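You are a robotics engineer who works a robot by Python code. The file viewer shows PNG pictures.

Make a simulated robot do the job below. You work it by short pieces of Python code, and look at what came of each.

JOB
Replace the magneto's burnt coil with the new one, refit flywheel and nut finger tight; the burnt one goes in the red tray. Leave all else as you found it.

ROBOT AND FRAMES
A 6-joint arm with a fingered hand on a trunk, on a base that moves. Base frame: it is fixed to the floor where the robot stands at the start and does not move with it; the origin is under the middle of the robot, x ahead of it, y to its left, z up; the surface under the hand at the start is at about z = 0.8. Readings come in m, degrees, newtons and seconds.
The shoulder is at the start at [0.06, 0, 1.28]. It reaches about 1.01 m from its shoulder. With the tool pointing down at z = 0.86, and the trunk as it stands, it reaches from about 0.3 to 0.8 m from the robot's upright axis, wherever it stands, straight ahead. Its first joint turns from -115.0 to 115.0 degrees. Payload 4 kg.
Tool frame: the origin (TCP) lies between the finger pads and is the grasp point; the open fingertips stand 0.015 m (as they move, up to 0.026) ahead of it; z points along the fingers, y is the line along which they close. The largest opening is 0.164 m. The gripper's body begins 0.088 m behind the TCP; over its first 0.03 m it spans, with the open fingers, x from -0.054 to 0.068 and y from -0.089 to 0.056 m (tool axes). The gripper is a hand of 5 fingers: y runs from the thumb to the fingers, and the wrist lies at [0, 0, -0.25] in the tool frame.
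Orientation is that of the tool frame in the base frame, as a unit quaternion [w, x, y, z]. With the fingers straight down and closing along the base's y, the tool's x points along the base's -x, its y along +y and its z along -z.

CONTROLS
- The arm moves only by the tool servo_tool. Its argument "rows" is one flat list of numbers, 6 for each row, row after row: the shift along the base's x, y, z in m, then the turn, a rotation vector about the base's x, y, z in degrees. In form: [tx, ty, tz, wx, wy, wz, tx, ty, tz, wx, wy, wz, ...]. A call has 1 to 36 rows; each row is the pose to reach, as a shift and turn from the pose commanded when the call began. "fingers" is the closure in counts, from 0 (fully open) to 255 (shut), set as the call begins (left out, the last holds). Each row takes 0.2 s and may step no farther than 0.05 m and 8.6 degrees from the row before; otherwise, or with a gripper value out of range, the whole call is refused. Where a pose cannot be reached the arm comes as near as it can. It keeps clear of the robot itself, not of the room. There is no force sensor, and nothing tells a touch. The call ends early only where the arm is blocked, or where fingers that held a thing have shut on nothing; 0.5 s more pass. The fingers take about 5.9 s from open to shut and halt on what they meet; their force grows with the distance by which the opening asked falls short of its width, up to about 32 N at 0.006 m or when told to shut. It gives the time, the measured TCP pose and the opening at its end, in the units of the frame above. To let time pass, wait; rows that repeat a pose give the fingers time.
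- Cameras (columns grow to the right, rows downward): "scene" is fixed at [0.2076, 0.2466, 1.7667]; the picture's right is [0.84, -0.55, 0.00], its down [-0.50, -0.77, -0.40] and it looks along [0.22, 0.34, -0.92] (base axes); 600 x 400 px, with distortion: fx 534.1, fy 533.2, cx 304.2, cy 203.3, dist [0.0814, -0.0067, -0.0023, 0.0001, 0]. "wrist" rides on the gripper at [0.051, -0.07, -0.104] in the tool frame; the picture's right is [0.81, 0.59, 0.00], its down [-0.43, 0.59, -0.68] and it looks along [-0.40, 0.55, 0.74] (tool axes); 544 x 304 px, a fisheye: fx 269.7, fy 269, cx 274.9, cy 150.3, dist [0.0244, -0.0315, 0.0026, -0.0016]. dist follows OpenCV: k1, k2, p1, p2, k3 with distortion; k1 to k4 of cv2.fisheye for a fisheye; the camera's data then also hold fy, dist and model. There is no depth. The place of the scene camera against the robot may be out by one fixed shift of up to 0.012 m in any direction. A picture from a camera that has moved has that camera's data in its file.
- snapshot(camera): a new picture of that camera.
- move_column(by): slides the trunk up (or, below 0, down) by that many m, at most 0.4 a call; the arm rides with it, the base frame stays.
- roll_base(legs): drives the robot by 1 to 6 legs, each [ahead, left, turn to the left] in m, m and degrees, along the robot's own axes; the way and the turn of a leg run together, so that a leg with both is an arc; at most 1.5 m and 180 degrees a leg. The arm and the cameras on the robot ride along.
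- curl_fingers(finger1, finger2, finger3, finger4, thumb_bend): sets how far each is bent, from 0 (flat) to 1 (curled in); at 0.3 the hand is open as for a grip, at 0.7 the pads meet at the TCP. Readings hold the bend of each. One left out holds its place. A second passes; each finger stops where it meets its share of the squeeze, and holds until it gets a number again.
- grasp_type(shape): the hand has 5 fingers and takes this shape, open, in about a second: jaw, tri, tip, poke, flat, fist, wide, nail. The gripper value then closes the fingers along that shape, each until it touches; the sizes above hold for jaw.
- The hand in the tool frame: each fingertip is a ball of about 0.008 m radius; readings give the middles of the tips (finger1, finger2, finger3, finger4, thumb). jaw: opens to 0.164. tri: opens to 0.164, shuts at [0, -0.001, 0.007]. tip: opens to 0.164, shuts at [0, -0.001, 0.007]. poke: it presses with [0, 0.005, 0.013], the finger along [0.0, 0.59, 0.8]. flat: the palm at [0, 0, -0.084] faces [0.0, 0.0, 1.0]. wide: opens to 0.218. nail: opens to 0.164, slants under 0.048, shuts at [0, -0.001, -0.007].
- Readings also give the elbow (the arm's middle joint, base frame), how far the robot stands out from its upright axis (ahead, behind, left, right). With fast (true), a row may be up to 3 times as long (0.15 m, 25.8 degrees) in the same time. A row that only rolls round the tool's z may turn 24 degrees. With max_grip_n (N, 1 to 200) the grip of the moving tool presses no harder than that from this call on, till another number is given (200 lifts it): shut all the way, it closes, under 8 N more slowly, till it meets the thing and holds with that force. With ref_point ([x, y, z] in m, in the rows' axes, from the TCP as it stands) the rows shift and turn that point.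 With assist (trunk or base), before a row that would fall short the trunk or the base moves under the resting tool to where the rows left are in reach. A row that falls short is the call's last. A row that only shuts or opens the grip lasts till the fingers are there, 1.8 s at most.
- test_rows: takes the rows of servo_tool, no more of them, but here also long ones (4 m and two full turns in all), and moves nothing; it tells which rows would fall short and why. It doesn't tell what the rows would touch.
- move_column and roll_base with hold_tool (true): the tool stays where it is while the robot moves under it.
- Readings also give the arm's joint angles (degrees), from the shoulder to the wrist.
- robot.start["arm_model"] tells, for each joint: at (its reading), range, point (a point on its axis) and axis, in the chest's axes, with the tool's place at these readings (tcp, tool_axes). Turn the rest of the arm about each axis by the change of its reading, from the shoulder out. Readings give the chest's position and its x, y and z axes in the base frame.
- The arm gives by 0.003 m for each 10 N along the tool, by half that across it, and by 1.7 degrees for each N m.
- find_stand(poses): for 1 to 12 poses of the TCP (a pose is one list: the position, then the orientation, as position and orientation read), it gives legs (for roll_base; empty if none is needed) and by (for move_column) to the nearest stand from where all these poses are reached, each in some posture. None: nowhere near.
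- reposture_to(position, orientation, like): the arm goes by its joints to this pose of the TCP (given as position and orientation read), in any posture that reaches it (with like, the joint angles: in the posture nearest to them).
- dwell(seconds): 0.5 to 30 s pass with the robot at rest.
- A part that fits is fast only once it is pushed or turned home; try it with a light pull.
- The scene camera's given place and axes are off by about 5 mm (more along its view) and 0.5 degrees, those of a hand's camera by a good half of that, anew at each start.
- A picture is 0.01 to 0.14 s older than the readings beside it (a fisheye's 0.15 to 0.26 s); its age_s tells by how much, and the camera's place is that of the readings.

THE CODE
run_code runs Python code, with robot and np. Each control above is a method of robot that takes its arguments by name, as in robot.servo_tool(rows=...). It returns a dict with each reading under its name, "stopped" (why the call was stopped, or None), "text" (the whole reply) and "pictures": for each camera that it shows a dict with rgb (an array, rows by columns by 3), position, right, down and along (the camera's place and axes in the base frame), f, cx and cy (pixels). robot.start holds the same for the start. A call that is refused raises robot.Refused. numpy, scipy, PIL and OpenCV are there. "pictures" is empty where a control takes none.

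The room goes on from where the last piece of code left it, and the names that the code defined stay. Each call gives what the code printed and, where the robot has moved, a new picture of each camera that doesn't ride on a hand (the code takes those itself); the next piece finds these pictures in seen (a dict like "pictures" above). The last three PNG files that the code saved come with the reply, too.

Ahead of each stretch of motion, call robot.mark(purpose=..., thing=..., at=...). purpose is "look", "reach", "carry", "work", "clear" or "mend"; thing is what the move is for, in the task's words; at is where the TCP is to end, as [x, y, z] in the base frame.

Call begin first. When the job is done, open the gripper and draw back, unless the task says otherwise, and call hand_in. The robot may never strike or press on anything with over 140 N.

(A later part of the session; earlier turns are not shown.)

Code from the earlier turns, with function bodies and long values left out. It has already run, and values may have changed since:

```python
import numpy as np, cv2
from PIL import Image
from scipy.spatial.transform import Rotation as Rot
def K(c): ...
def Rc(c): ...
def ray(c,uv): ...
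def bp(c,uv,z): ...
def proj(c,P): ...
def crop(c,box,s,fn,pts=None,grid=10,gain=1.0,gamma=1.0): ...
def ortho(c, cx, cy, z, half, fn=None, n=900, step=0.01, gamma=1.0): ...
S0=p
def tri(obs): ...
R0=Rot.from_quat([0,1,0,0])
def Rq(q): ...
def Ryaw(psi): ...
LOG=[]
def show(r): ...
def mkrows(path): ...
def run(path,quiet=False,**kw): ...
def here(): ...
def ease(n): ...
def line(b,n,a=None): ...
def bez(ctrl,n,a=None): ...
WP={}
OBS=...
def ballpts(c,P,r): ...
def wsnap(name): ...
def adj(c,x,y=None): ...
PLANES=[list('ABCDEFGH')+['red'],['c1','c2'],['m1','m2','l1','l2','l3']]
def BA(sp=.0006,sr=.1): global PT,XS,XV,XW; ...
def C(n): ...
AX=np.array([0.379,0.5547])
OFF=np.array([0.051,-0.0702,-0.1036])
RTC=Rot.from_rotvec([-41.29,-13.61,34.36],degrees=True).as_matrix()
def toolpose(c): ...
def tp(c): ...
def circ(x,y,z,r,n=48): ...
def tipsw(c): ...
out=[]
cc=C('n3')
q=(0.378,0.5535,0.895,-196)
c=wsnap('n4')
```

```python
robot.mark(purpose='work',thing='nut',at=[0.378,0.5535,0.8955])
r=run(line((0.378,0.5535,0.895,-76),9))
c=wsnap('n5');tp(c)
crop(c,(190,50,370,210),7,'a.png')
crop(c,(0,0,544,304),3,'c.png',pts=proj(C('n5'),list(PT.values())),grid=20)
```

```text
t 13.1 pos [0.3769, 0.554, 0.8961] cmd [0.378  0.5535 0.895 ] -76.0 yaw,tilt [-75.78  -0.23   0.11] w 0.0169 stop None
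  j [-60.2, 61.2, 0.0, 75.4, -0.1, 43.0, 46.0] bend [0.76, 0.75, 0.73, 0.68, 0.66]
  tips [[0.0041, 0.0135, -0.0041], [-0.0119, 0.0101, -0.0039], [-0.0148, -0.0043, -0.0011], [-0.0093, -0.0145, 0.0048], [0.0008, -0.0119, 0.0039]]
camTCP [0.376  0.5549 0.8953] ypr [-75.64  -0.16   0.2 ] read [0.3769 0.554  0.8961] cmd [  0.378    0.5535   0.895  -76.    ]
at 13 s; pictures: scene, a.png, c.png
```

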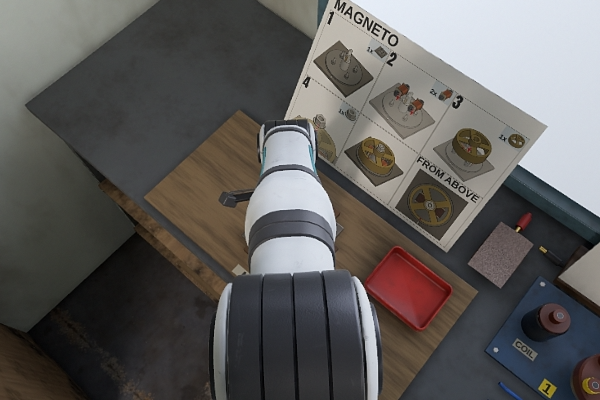

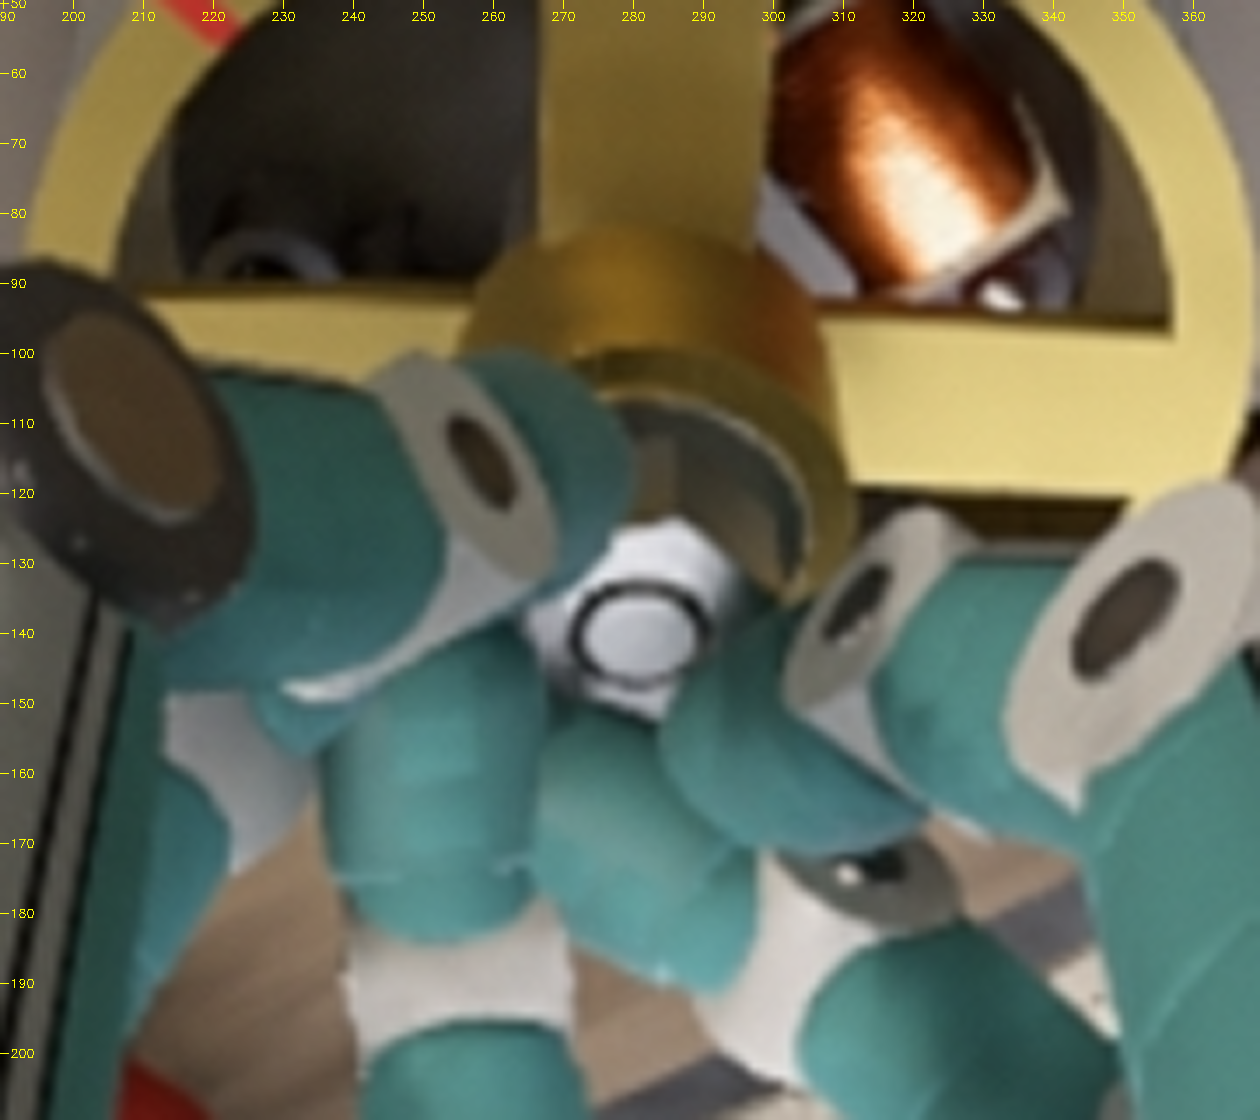

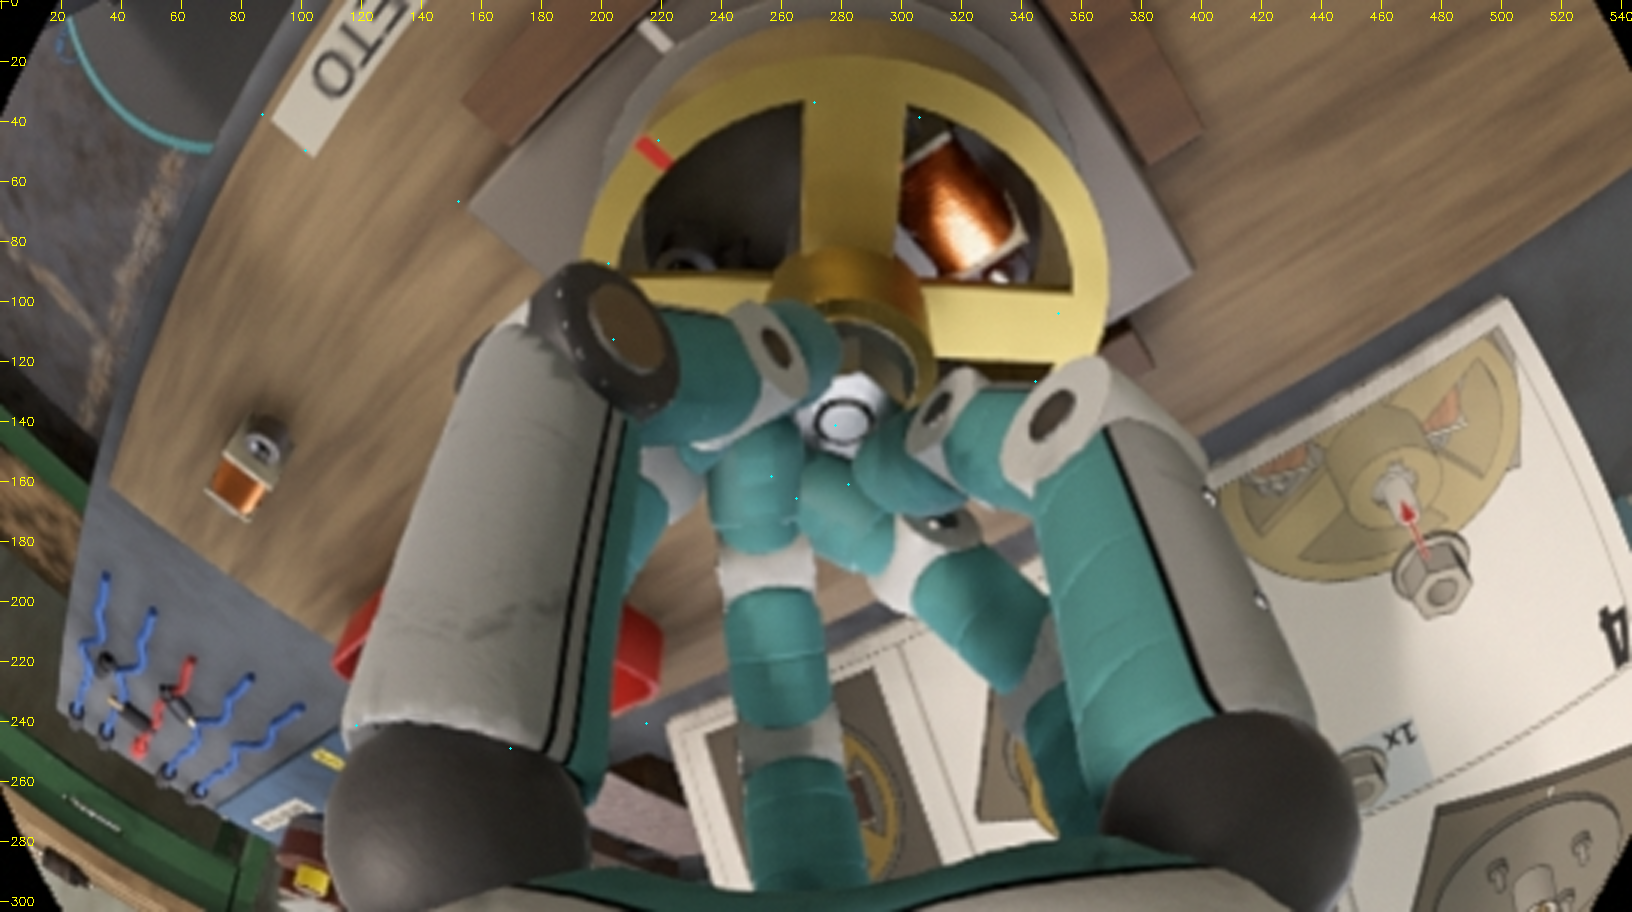

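```python
c=wsnap('n5b');tp(c);print(c['tips'],c['age_s'])
cc=C('n5b')
crop(c,(0,0,544,304),3,'c.png',pts=proj(cc,list(PT.values())),grid=20)
a=np.hstack([ortho(C(n),.379,.555,.892,.025,n=700,step=.005) for n in('n3','n5b')]);Image.fromarray(a).save('a.png')
ortho(cc,.379,.555,.86,.07,'b.png',n=800)
print(LOG[-1]['text'])
```

```text
camTCP [0.376  0.5549 0.8953] ypr [-75.64  -0.16   0.2 ] read [0.3769 0.554  0.8961] cmd [  0.378    0.5535   0.895  -76.    ]
[[ 0.0041  0.0135 -0.0041]
 [-0.0119  0.0101 -0.0039]
 [-0.0148 -0.0043 -0.0011]
 [-0.0093 -0.0145  0.0048]
 [ 0.0008 -0.0119  0.0039]] 0.164
time_s: 13.1
position: [0.3769, 0.554, 0.8961]
orientation: [0.001, 0.614, 0.789, 0.002]
width: 0.0169
shape: jaw
bend: [0.76, 0.75, 0.73, 0.68, 0.66]
fingertips: [[0.0041, 0.0135, -0.0041], [-0.0119, 0.0101, -0.0039], [-0.0148, -0.0043, -0.0011], [-0.0093, -0.0145, 0.0048], [0.0008, -0.0119, 0.0039]]
joint angles: [-60.2, 61.2, 0.0, 75.4, -0.1, 43.0, 46.0]
elbow: [0.2214, 0.2812, 1.414]
joints allow a turn about the tool's z of: [120.0, -210.0]
trunk travel left (down, up): [-0.808, 0.182]
robot x, y, heading: [0.0001, 0.0032, -0.0]
stands out: [0.434, 0.308, 0.615, 0.308]
chest position: [0.0, 0.0034, 1.2789]
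chest axes: [[1.0, 0.0001, -0.0004], [-0.0001, 1.0, -0.0032], [0.0004, 0.0032, 1.0]]
at 13 s; pictures: c.png, a.png, b.png
```

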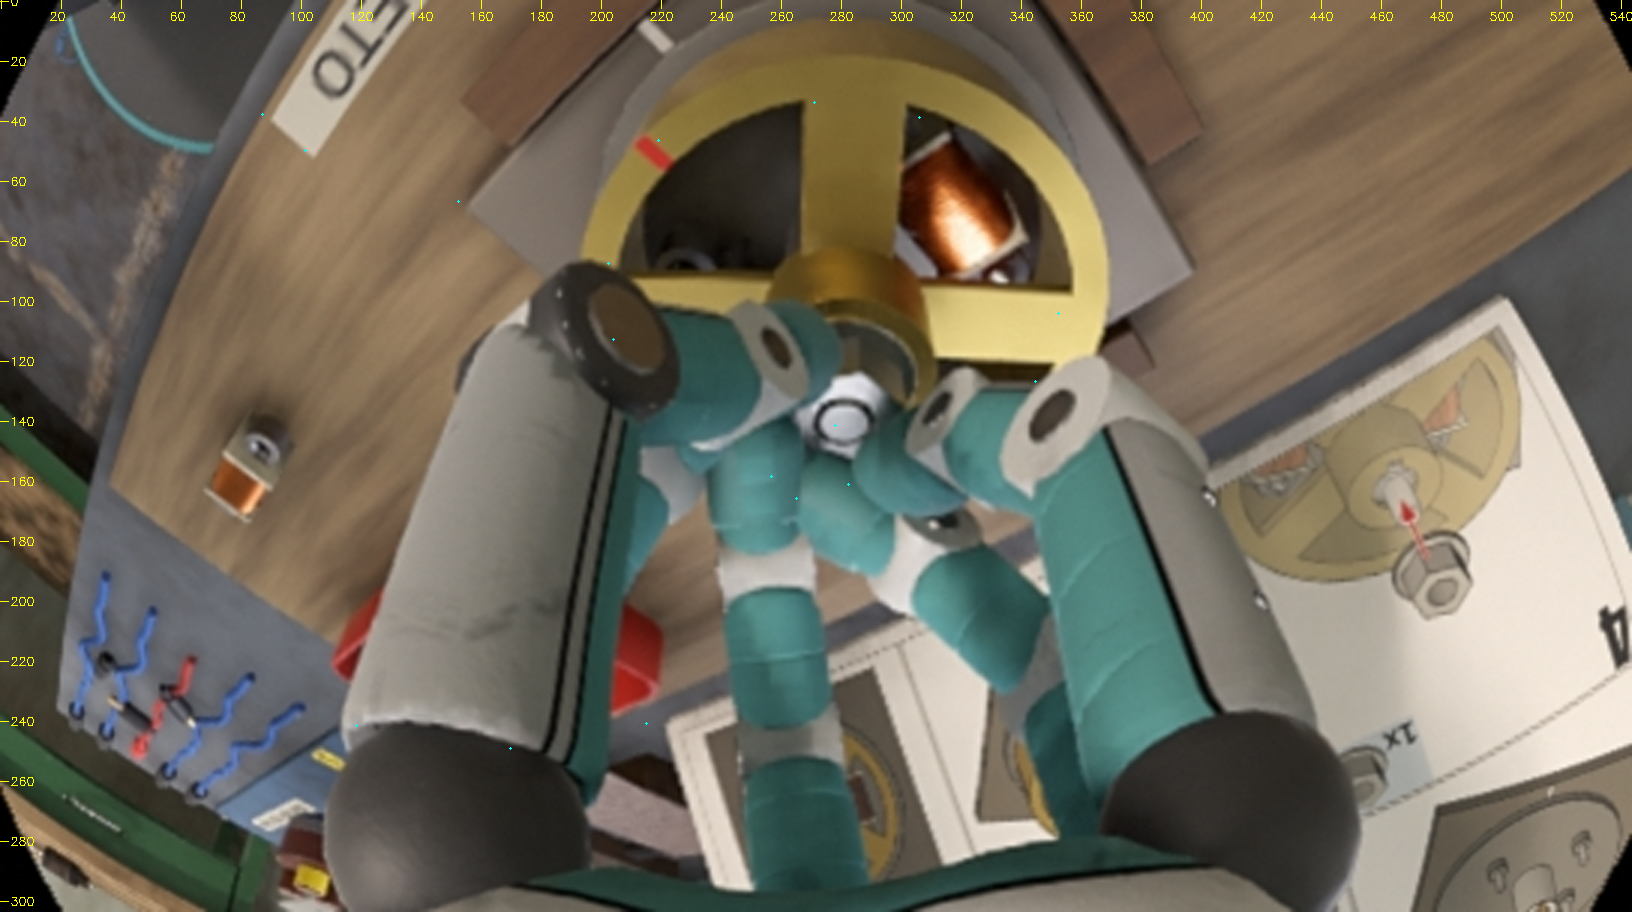

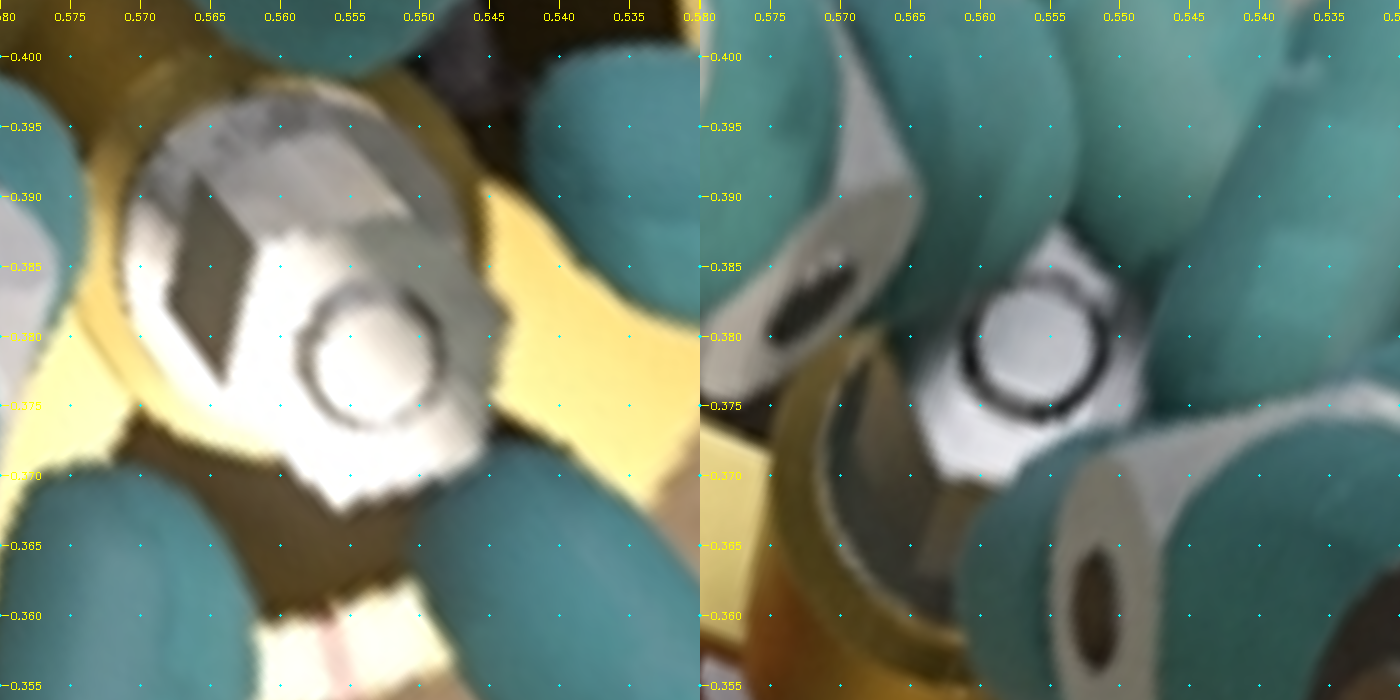

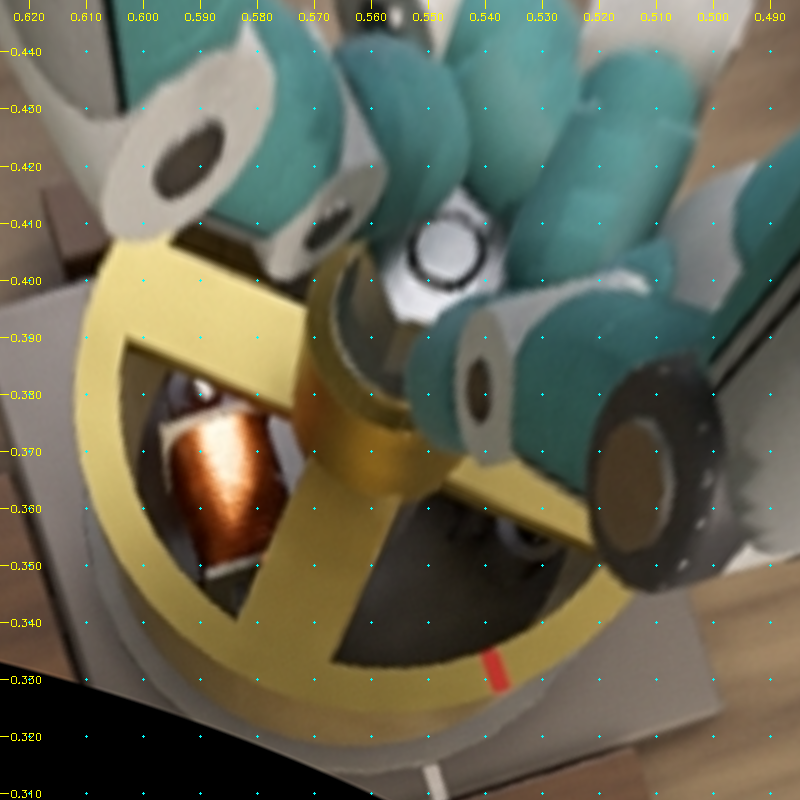

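```python
robot.mark(purpose='mend',thing='nut',at=[0.3795,0.5545,0.895])
q=(0.3795,0.5543,0.895,-76)
r=run([here(),here(),q,q,q],fingers=200)
c=wsnap('n6');tp(c)
cc=C('n6')
crop(c,(0,0,544,304),3,'c.png',pts=proj(cc,list(PT.values())),grid=20)
crop(cc,(170,0,410,210),6,'b.png')
a=np.hstack([ortho(C(n),.379,.555,.892,.025,n=700,step=.005) for n in('n3','n6')]);Image.fromarray(a).save('a.png')
```

```text
t 14.9 pos [0.3794, 0.5551, 0.8938] cmd [0.3795 0.5543 0.895 ] -76.0 yaw,tilt [-75.87  -0.16   0.02] w 0.0367 stop None
  j [-60.0, 61.6, 0.0, 74.8, -0.1, 43.3, 46.1] bend [0.61, 0.61, 0.61, 0.61, 0.61]
  tips [[0.0251, -0.0076, 0.0068], [0.0152, 0.0211, 0.0071], [-0.0153, 0.0208, 0.0072], [-0.0233, -0.0077, 0.0071], [-0.0005, -0.0263, 0.0062]]
camTCP [0.38   0.5552 0.8949] ypr [-75.85  -0.23   0.27] read [0.3794 0.5551 0.8938] cmd [  0.3795   0.5543   0.895  -76.    ]
at 15 s; pictures: scene, c.png, b.png, a.png
```

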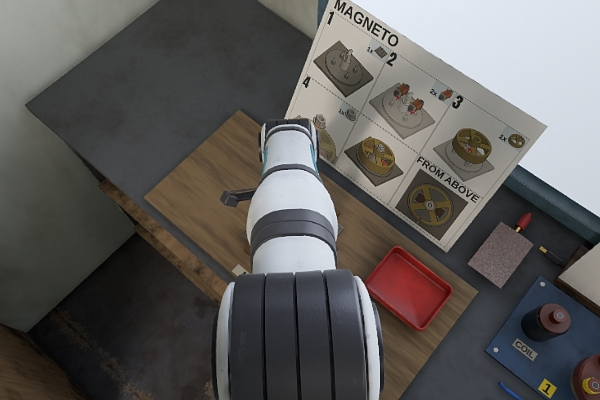

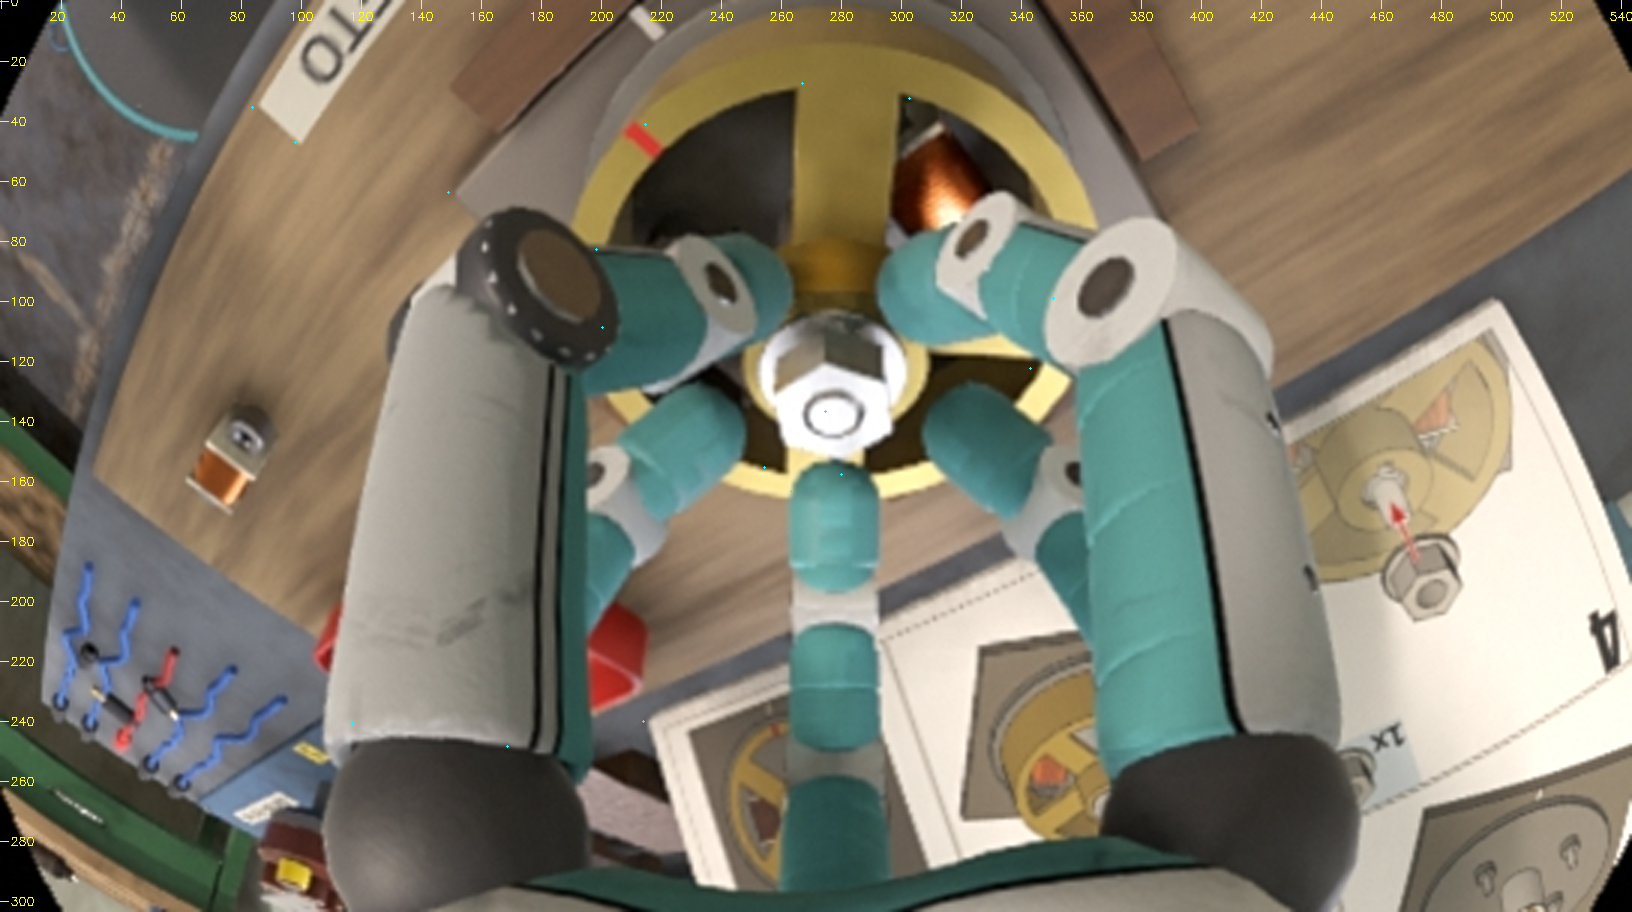

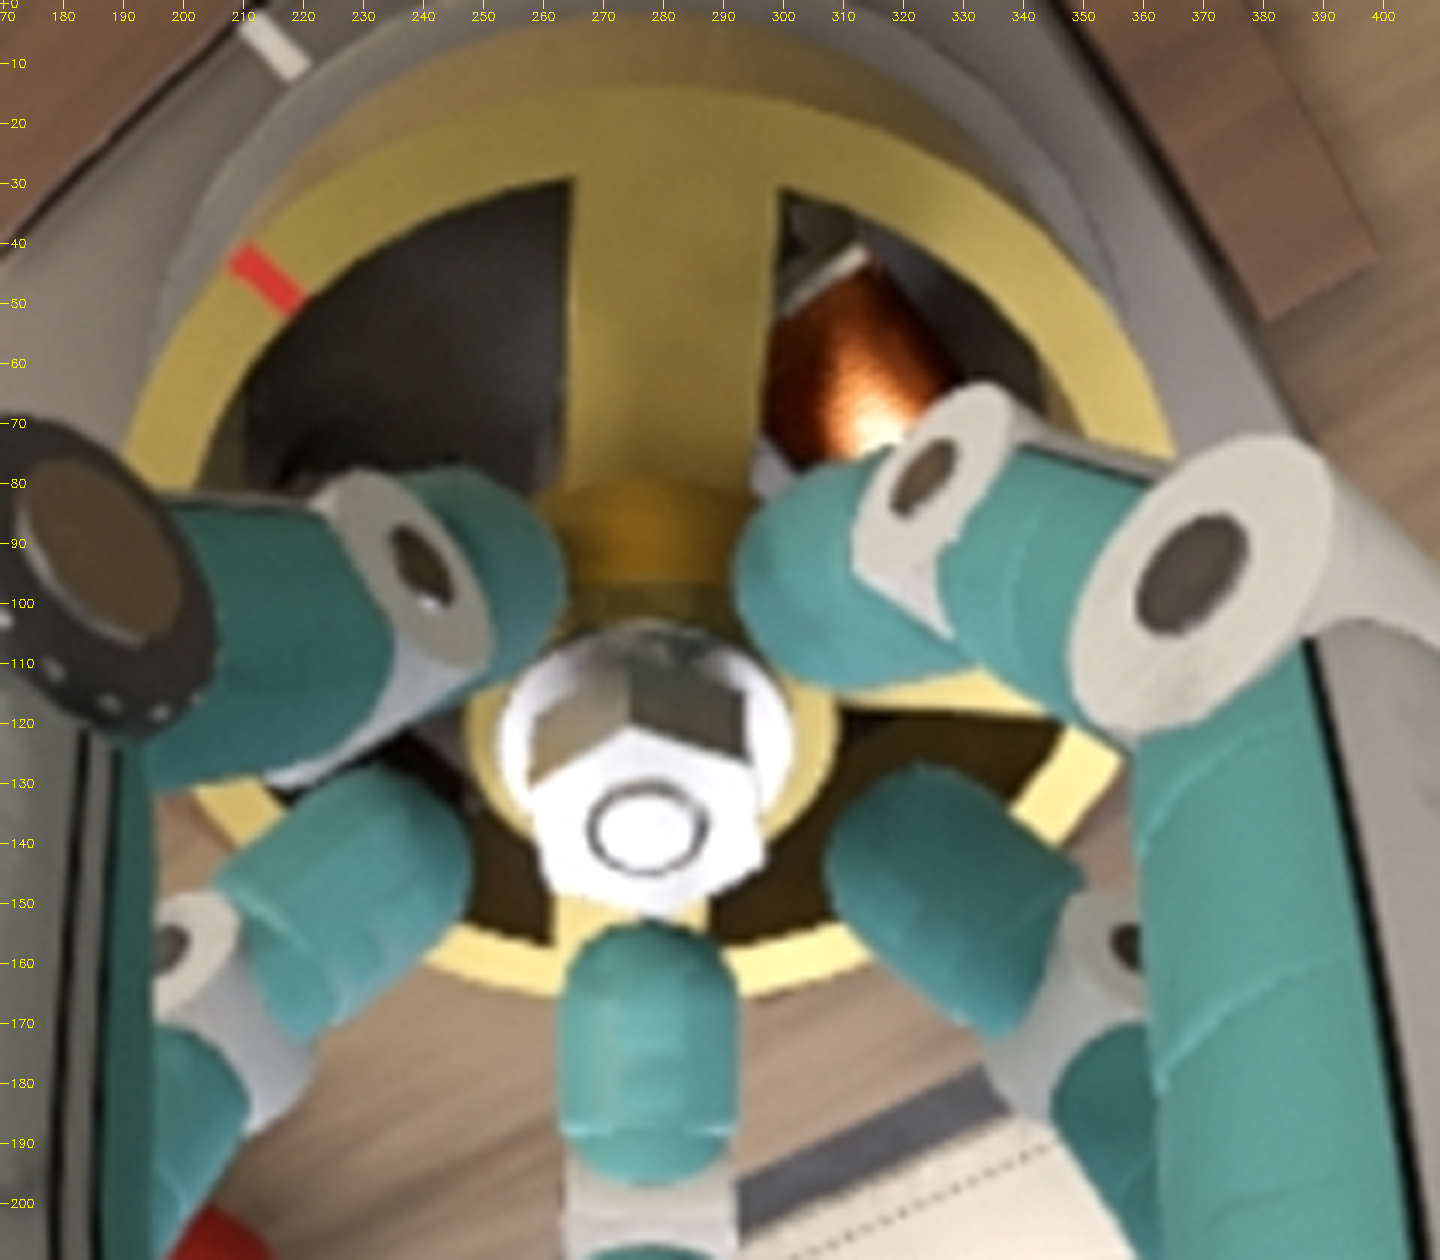

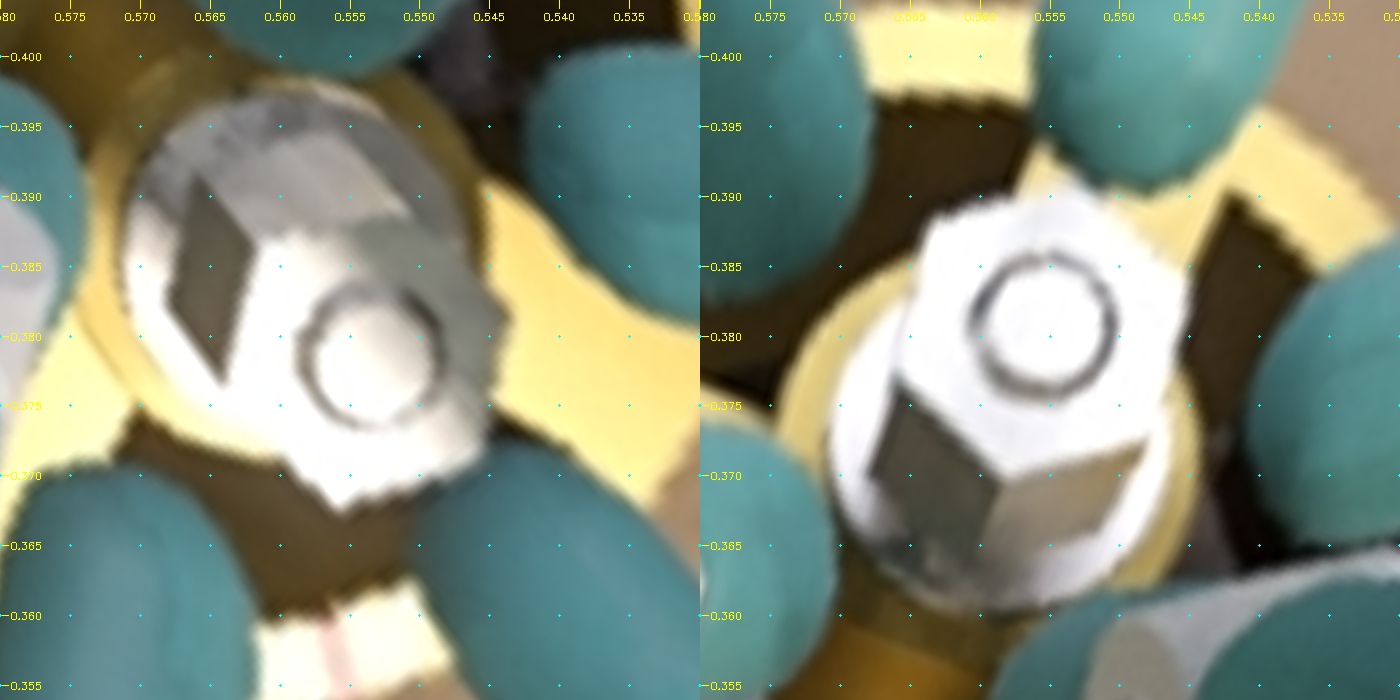

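```python
def polar(t):
    t=np.array(t);print('r',np.hypot(t[:,0],t[:,1]),'dang',((np.degrees(np.arctan2(t[:,1],t[:,0]))-np.array([-18,54,126,198,-90])+180)%360-180).round(0),'z',t[:,2])
robot.mark(purpose='work',thing='nut',at=[0.3795,0.5545,0.895])
r=run([here()],fingers=240,max_grip_n=9,quiet=True);polar(r['fingertips']);print(r['time_s'],r['width'])
r=run(line((0.3795,0.5543,0.895,14),6));polar(r['fingertips'])
c=wsnap('n7');tp(c)
cc=C('n7')
crop(c,(0,0,544,304),3,'c.png',pts=proj(cc,list(PT.values())),grid=20)
crop(cc,(170,0,410,210),6,'b.png')
```

```text
r [0.019  0.0181 0.0167 0.0182 0.0168] dang [-2. -3.  0.  2. -0.] z [0.0078 0.0076 0.007  0.0082 0.0072]
16.1 0.017
t 17.9 pos [0.3817, 0.5576, 0.8963] cmd [0.3795 0.5543 0.895 ] 14.0 yaw,tilt [14.14 -0.2   0.26] w 0.0175 stop None
  j [-60.0, 61.6, 0.0, 74.5, -0.1, 43.3, -44.0] bend [0.66, 0.69, 0.7, 0.69, 0.65]
  tips [[0.0205, 0.0089, 0.0057], [0.0002, 0.0146, 0.0034], [-0.0104, 0.0061, 0.0043], [-0.0107, -0.0074, 0.0049], [0.0003, -0.0158, 0.0059]]
r [0.0223 0.0146 0.0121 0.013  0.0158] dang [41. 35. 24. 17.  1.] z [0.0057 0.0034 0.0043 0.0049 0.0059]
camTCP [0.3797 0.5572 0.8954] ypr [14.18 -0.07  0.19] read [0.3817 0.5576 0.8963] cmd [ 0.3795  0.5543  0.895  14.    ]
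at 18 s; pictures: scene, c.png, b.png
```

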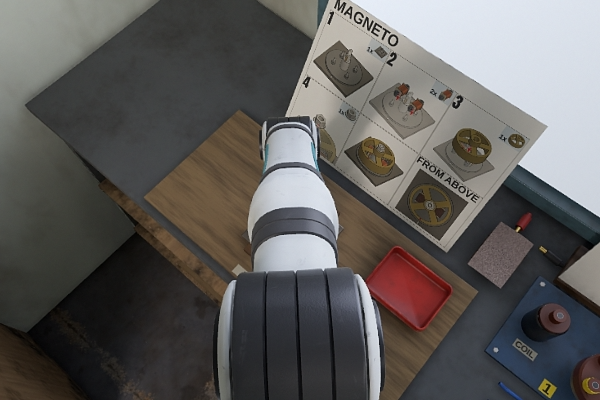

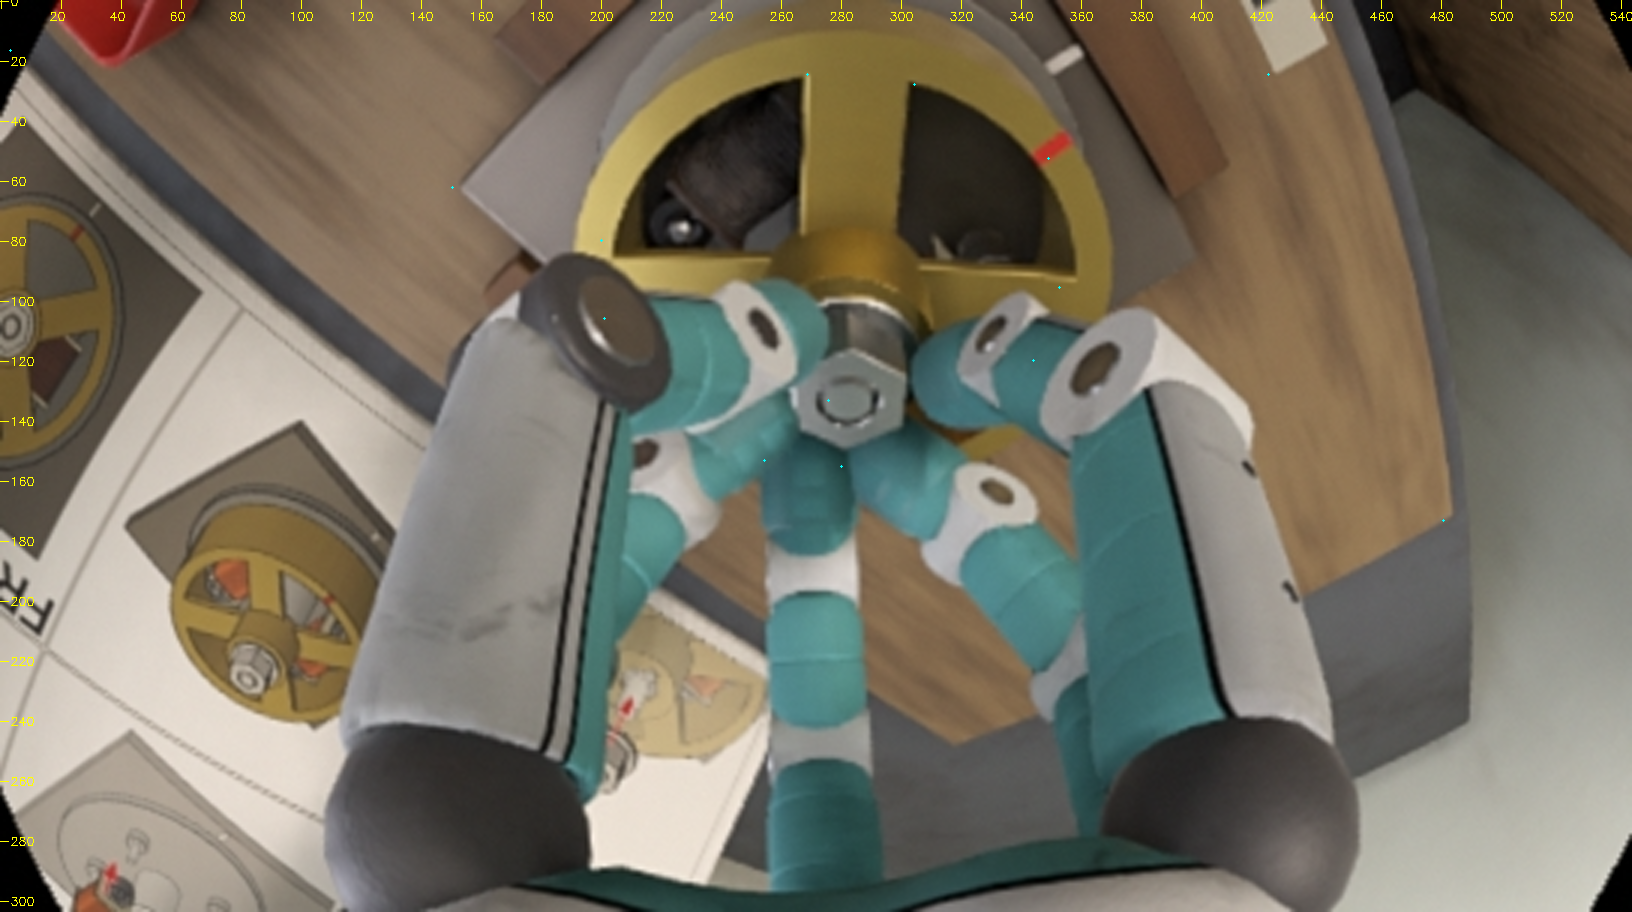

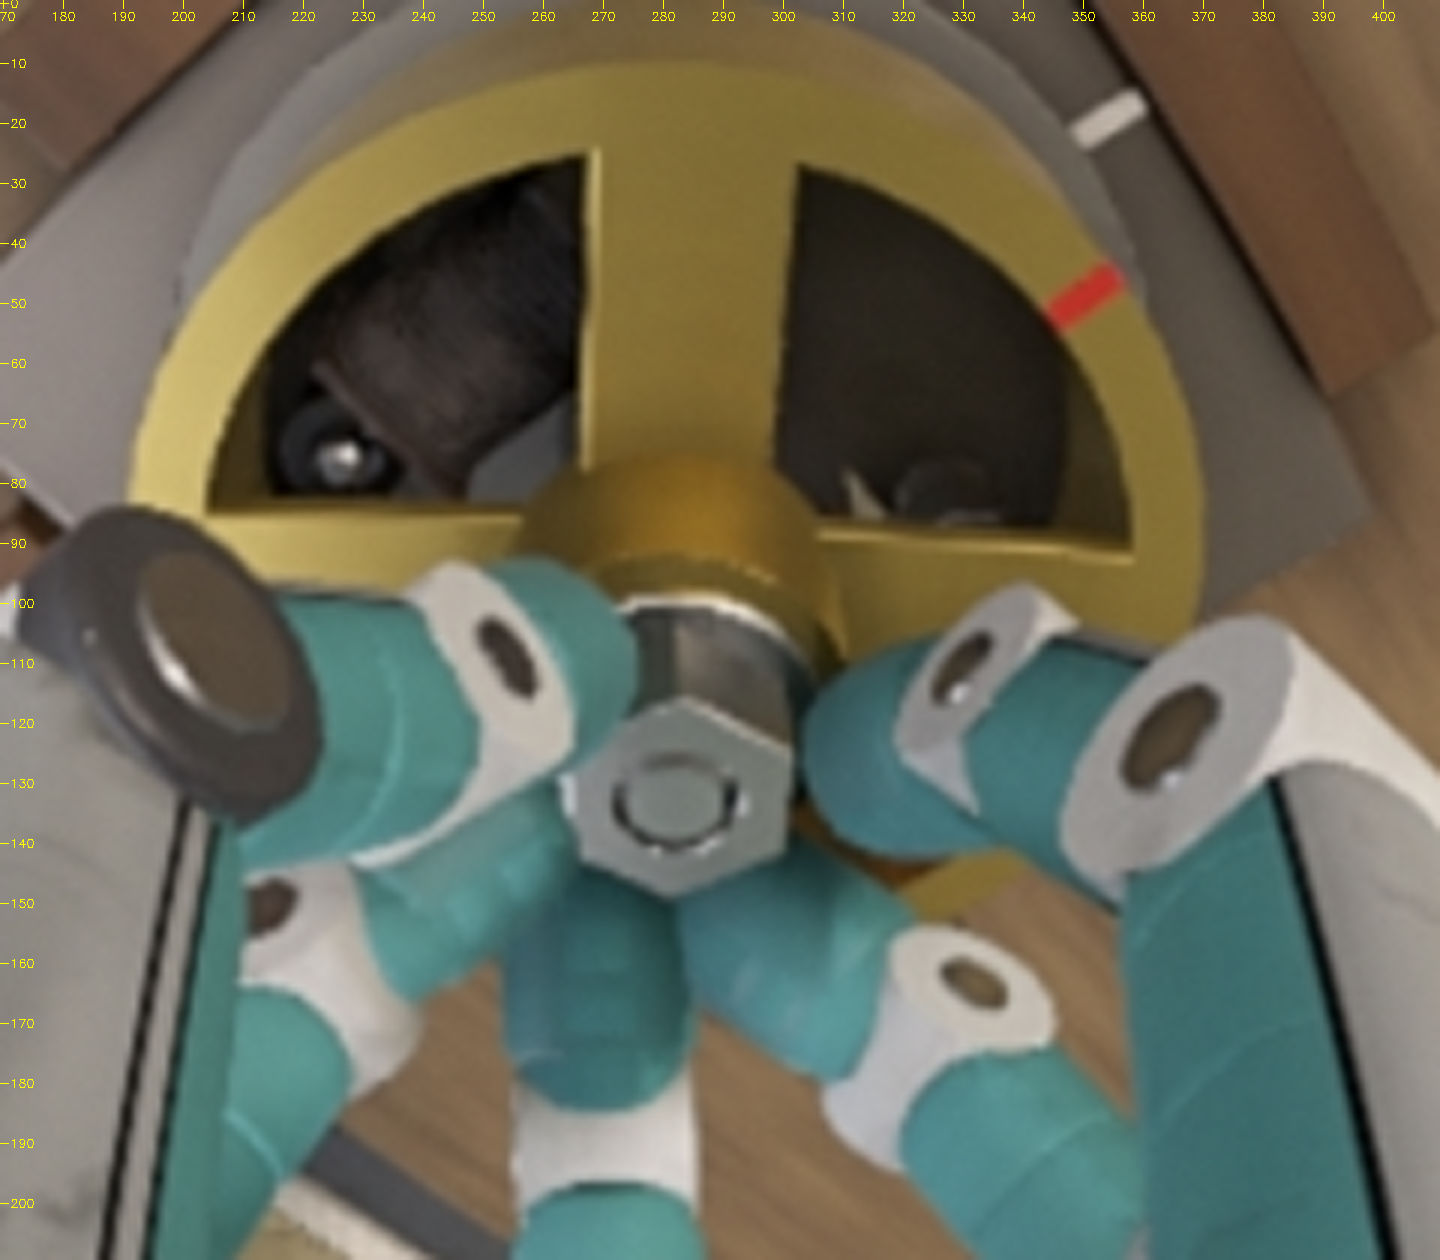

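```python
out=[crop(WP['n7'],(235,70,325,170),6,None)]
for i,a in enumerate((39,64)):
    r=run(line((0.3795,0.5543,0.895,a),2),quiet=True);polar(r['fingertips'])
    c=wsnap('n8%d'%i);tp(c)
    out.append(crop(c,(235,70,325,170),6,None))
Image.fromarray(np.hstack(out)).save('a.png')
crop(c,(0,0,544,304),3,'c.png',pts=proj(C('n81'),list(PT.values())),grid=20)
```

```text
r [0.0191 0.0146 0.0132 0.0129 0.0158] dang [43. 35. 22. 11.  1.] z [0.0047 0.0034 0.004  0.0045 0.0059]
camTCP [0.3801 0.557  0.8949] ypr [39.19  0.09  0.48] read [0.3802 0.5589 0.8956] cmd [ 0.3795  0.5543  0.895  39.    ]
r [0.0191 0.0163 0.0123 0.0129 0.0158] dang [43. 35. 20. 11.  1.] z [0.0047 0.0044 0.0042 0.0045 0.0059]
camTCP [0.3773 0.5587 0.8953] ypr [64.38  0.19  0.03] read [0.3787 0.56   0.8958] cmd [ 0.3795  0.5543  0.895  64.    ]
at 19 s; pictures: scene, a.png, c.png
```

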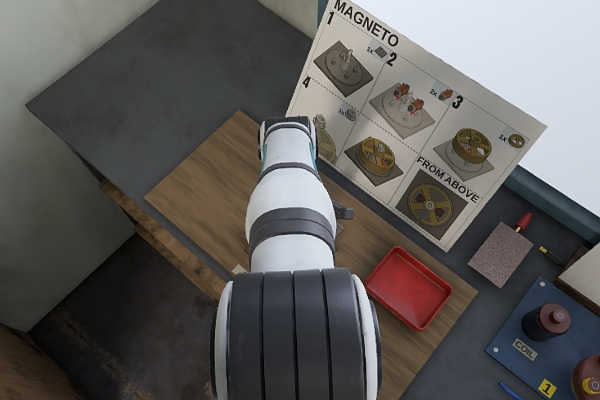

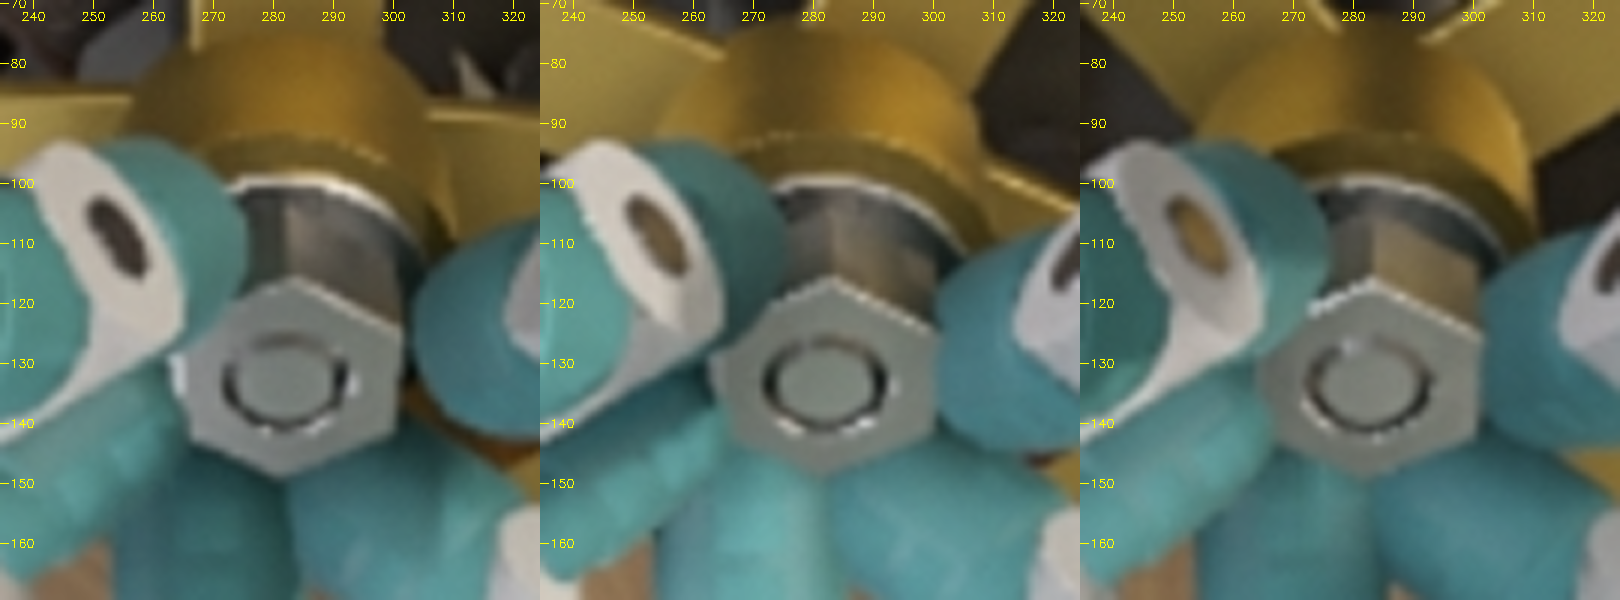

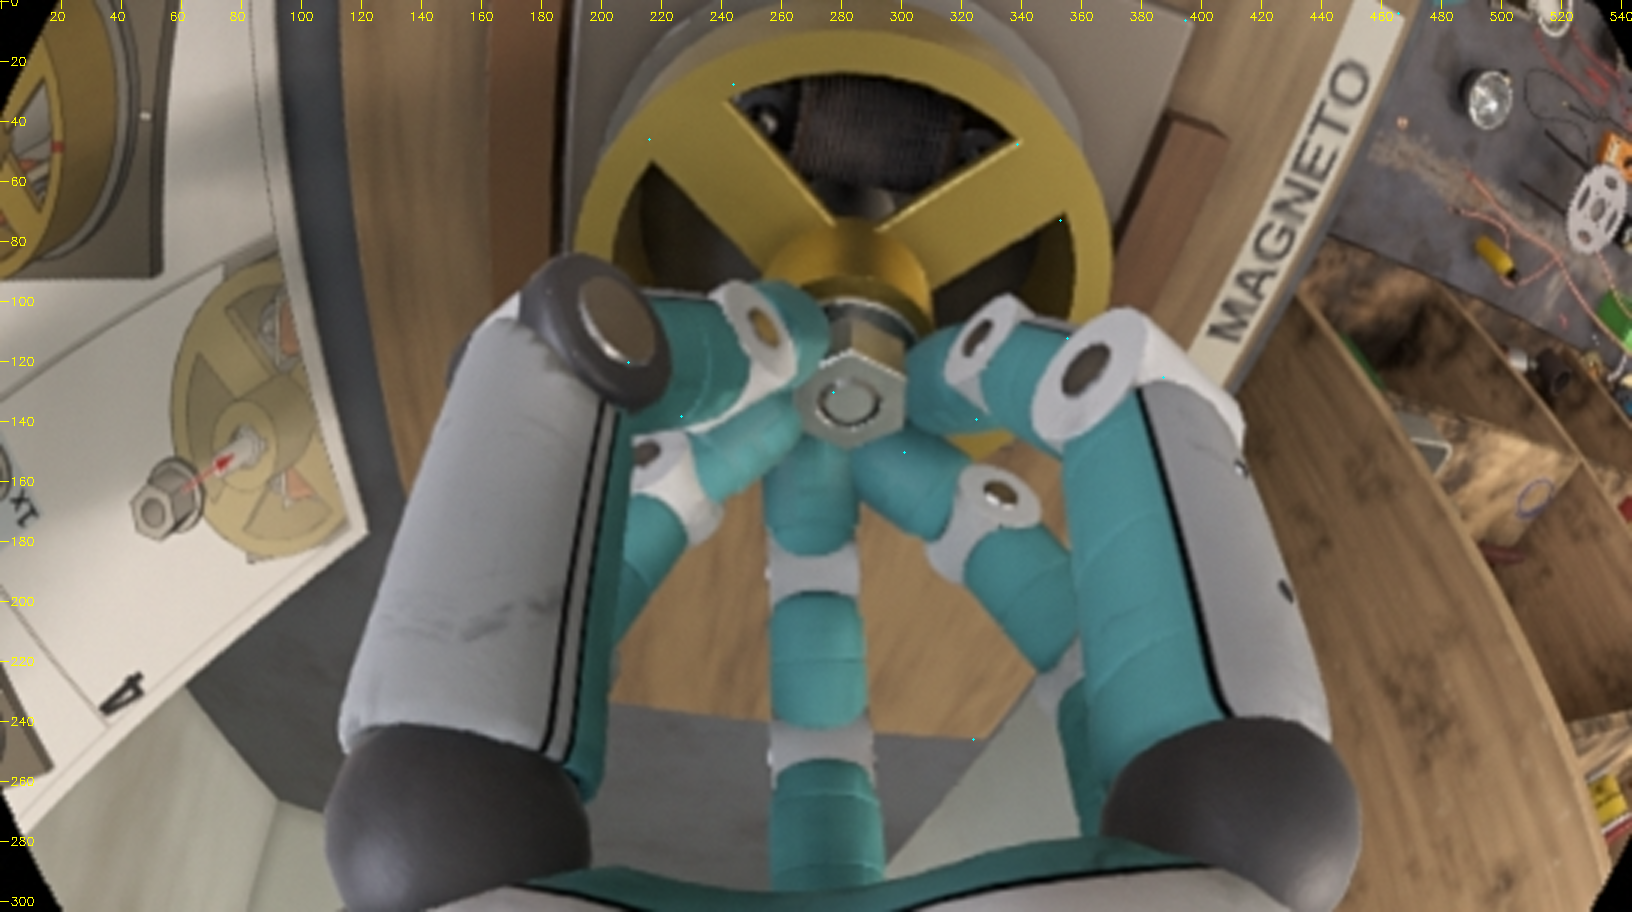

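```python
def add(v,d):
    for k,uv in d.items(): OBS.setdefault(k,{})[v]=uv
add('n6',{'l2':(99.7,47.7),'l3':(85.3,36),'sheet':(215.7,238.7),'sh2':(498.3,99),'m4':(30.7,157.7)})
add('n7',{'l1':(425,24),'l4':(442,14.3),'m2':(483.7,171.3),'m3':(318.7,248)})
add('n81',{'m3':(328.3,246),'sh2':(122,177)})
add('S',{'m3':(239.5,109.5),'sh2':(280.3,127.7),'l4':(231.3,270.8)})
add('n5',{'l2':(104.3,52),'l3':(90,39.3),'sheet':(222,238.7),'sh2':(501.3,98.3),'m4':(35.3,162)})
PLANES[2]+=['m3','m4','l4'];PLANES.append(['sheet','sh2'])
sd=BA()
for k in PT: print(k,PT[k],sd[k])
for v in XV: print(v,XV[v][:3],np.degrees(XV[v][3:]))
def intool(n,uv,z):
    cc=C(n);P=bp(cc,[uv],z);p,R=toolpose(adj(WP[n],np.zeros(6),XV.get(n)));return P,R.T@(P-p)
for n,uv in(('n3',(278.5,139.7)),('n6',(277.3,137.7)),('n7',(282,133.2)),('n81',(282,133.4))): print(n,intool(n,uv,PT['stud'][2]))
```

```text
cost 836.2082499986864 116 XW [-0.0011 -0.0023 -0.0017] [ 0.0739 -0.1704  0.0468] sd [0.0006 0.0016 0.0017] XS [ 0.0037  0.0067 -0.0069] [-0.0649 -0.3995 -0.145 ]
A [0.3425 0.5852 0.8595] [0.0006 0.0006 0.0025]
B [0.3927 0.5999 0.8596] [0.0005 0.0005 0.0025]
C [0.4089 0.5911 0.8595] [0.0004 0.0005 0.0025]
D [0.4233 0.5411 0.8596] [0.0004 0.0005 0.0025]
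E [0.4141 0.5249 0.8595] [0.0006 0.0006 0.0025]
F [0.3643 0.5102 0.8595] [0.0005 0.0006 0.0025]
G [0.3478 0.5188 0.8595] [0.0005 0.0006 0.0025]
H [0.3332 0.569  0.8595] [0.0006 0.0005 0.0025]
stud [0.3784 0.5549 0.8922] [0.0005 0.0005 0.0024]
red [0.3289 0.5403 0.8596] [0.0006 0.0005 0.0025]
c1 [0.4634 0.5091 0.8168] [0.0005 0.0006 0.0026]
c2 [0.3313 0.4703 0.8168] [0.0006 0.0007 0.0026]
sheet [0.6024 0.3651 0.802 ] [0.0009 0.0011 0.0026]
m1 [0.5985 0.2761 0.8096] [0.0009 0.0012 0.0025]
m2 [0.1732 0.776  0.8097] [0.0012 0.0014 0.0025]
l1 [0.2592 0.5571 0.8099] [0.0008 0.0006 0.0025]
l2 [0.2965 0.4322 0.8101] [0.0007 0.0007 0.0025]
l3 [0.2798 0.4264 0.81  ] [0.0007 0.0007 0.0025]
bolt [0.5573 0.1818 0.8078] [0.0009 0.0012 0.0025]
sh2 [0.4846 0.7699 0.8019] [0.0011 0.0013 0.0026]
m4 [0.343  0.201  0.8099] [0.0012 0.0024 0.0025]
l4 [0.2422 0.5522 0.8099] [0.0009 0.0007 0.0025]
m3 [0.4273 0.8537 0.8101] [0.0015 0.002  0.0025]
n1 [ 0.0002  0.0005 -0.0005] [0.1059 0.0491 0.048 ]
n2 [ 0.0001 -0.0004  0.0008] [-0.0451 -0.0203  0.3924]
n3 [-0.0003 -0.0003 -0.0005] [0.0159 0.0618 0.0706]
n5 [-0.0001 -0.0005  0.0001] [-0.0446 -0.0822 -0.938 ]
n6 [-0.0006  0.0003  0.0003] [-0.0357  0.0233  0.0554]
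n7 [-0.0001  0.0004  0.    ] [ 0.0403  0.039  -0.0098]
n81 [ 0.0014 -0.0001 -0.0003] [-0.0796 -0.0963 -0.3172]
w0 [-0.      0.0001  0.0002] [ 0.0525 -0.0114  0.0065]
n3 (array([0.3783, 0.5548, 0.8922]), array([-0.0015,  0.0019,  0.0045]))
n6 (array([0.3789, 0.555 , 0.8922]), array([-0.0004, -0.0006,  0.003 ]))
n7 (array([0.3769, 0.5555, 0.8922]), array([ 0.0031, -0.0014,  0.0033]))
n81 (array([0.3794, 0.5549, 0.8922]), array([ 0.0034, -0.0018,  0.0026]))
at 19 s; pictures: none, as the robot has not moved
```

```python
def CS(): return adj(S0,XS)
def resid(th=1.0):
    for k,o in OBS.items():
        for v,uv in o.items():
            e=proj(CS() if v=='S' else C(v),PT[k])[0]-uv
            if np.abs(e).max()>th: print(k,v,e.round(1))
resid()
```

```text
sheet n5 [-0.7  1.1]
m3 n81 [-174.2  -18.9]
m3 S [-2.8  0.1]
at 19 s; pictures: none, as the robot has not moved
```

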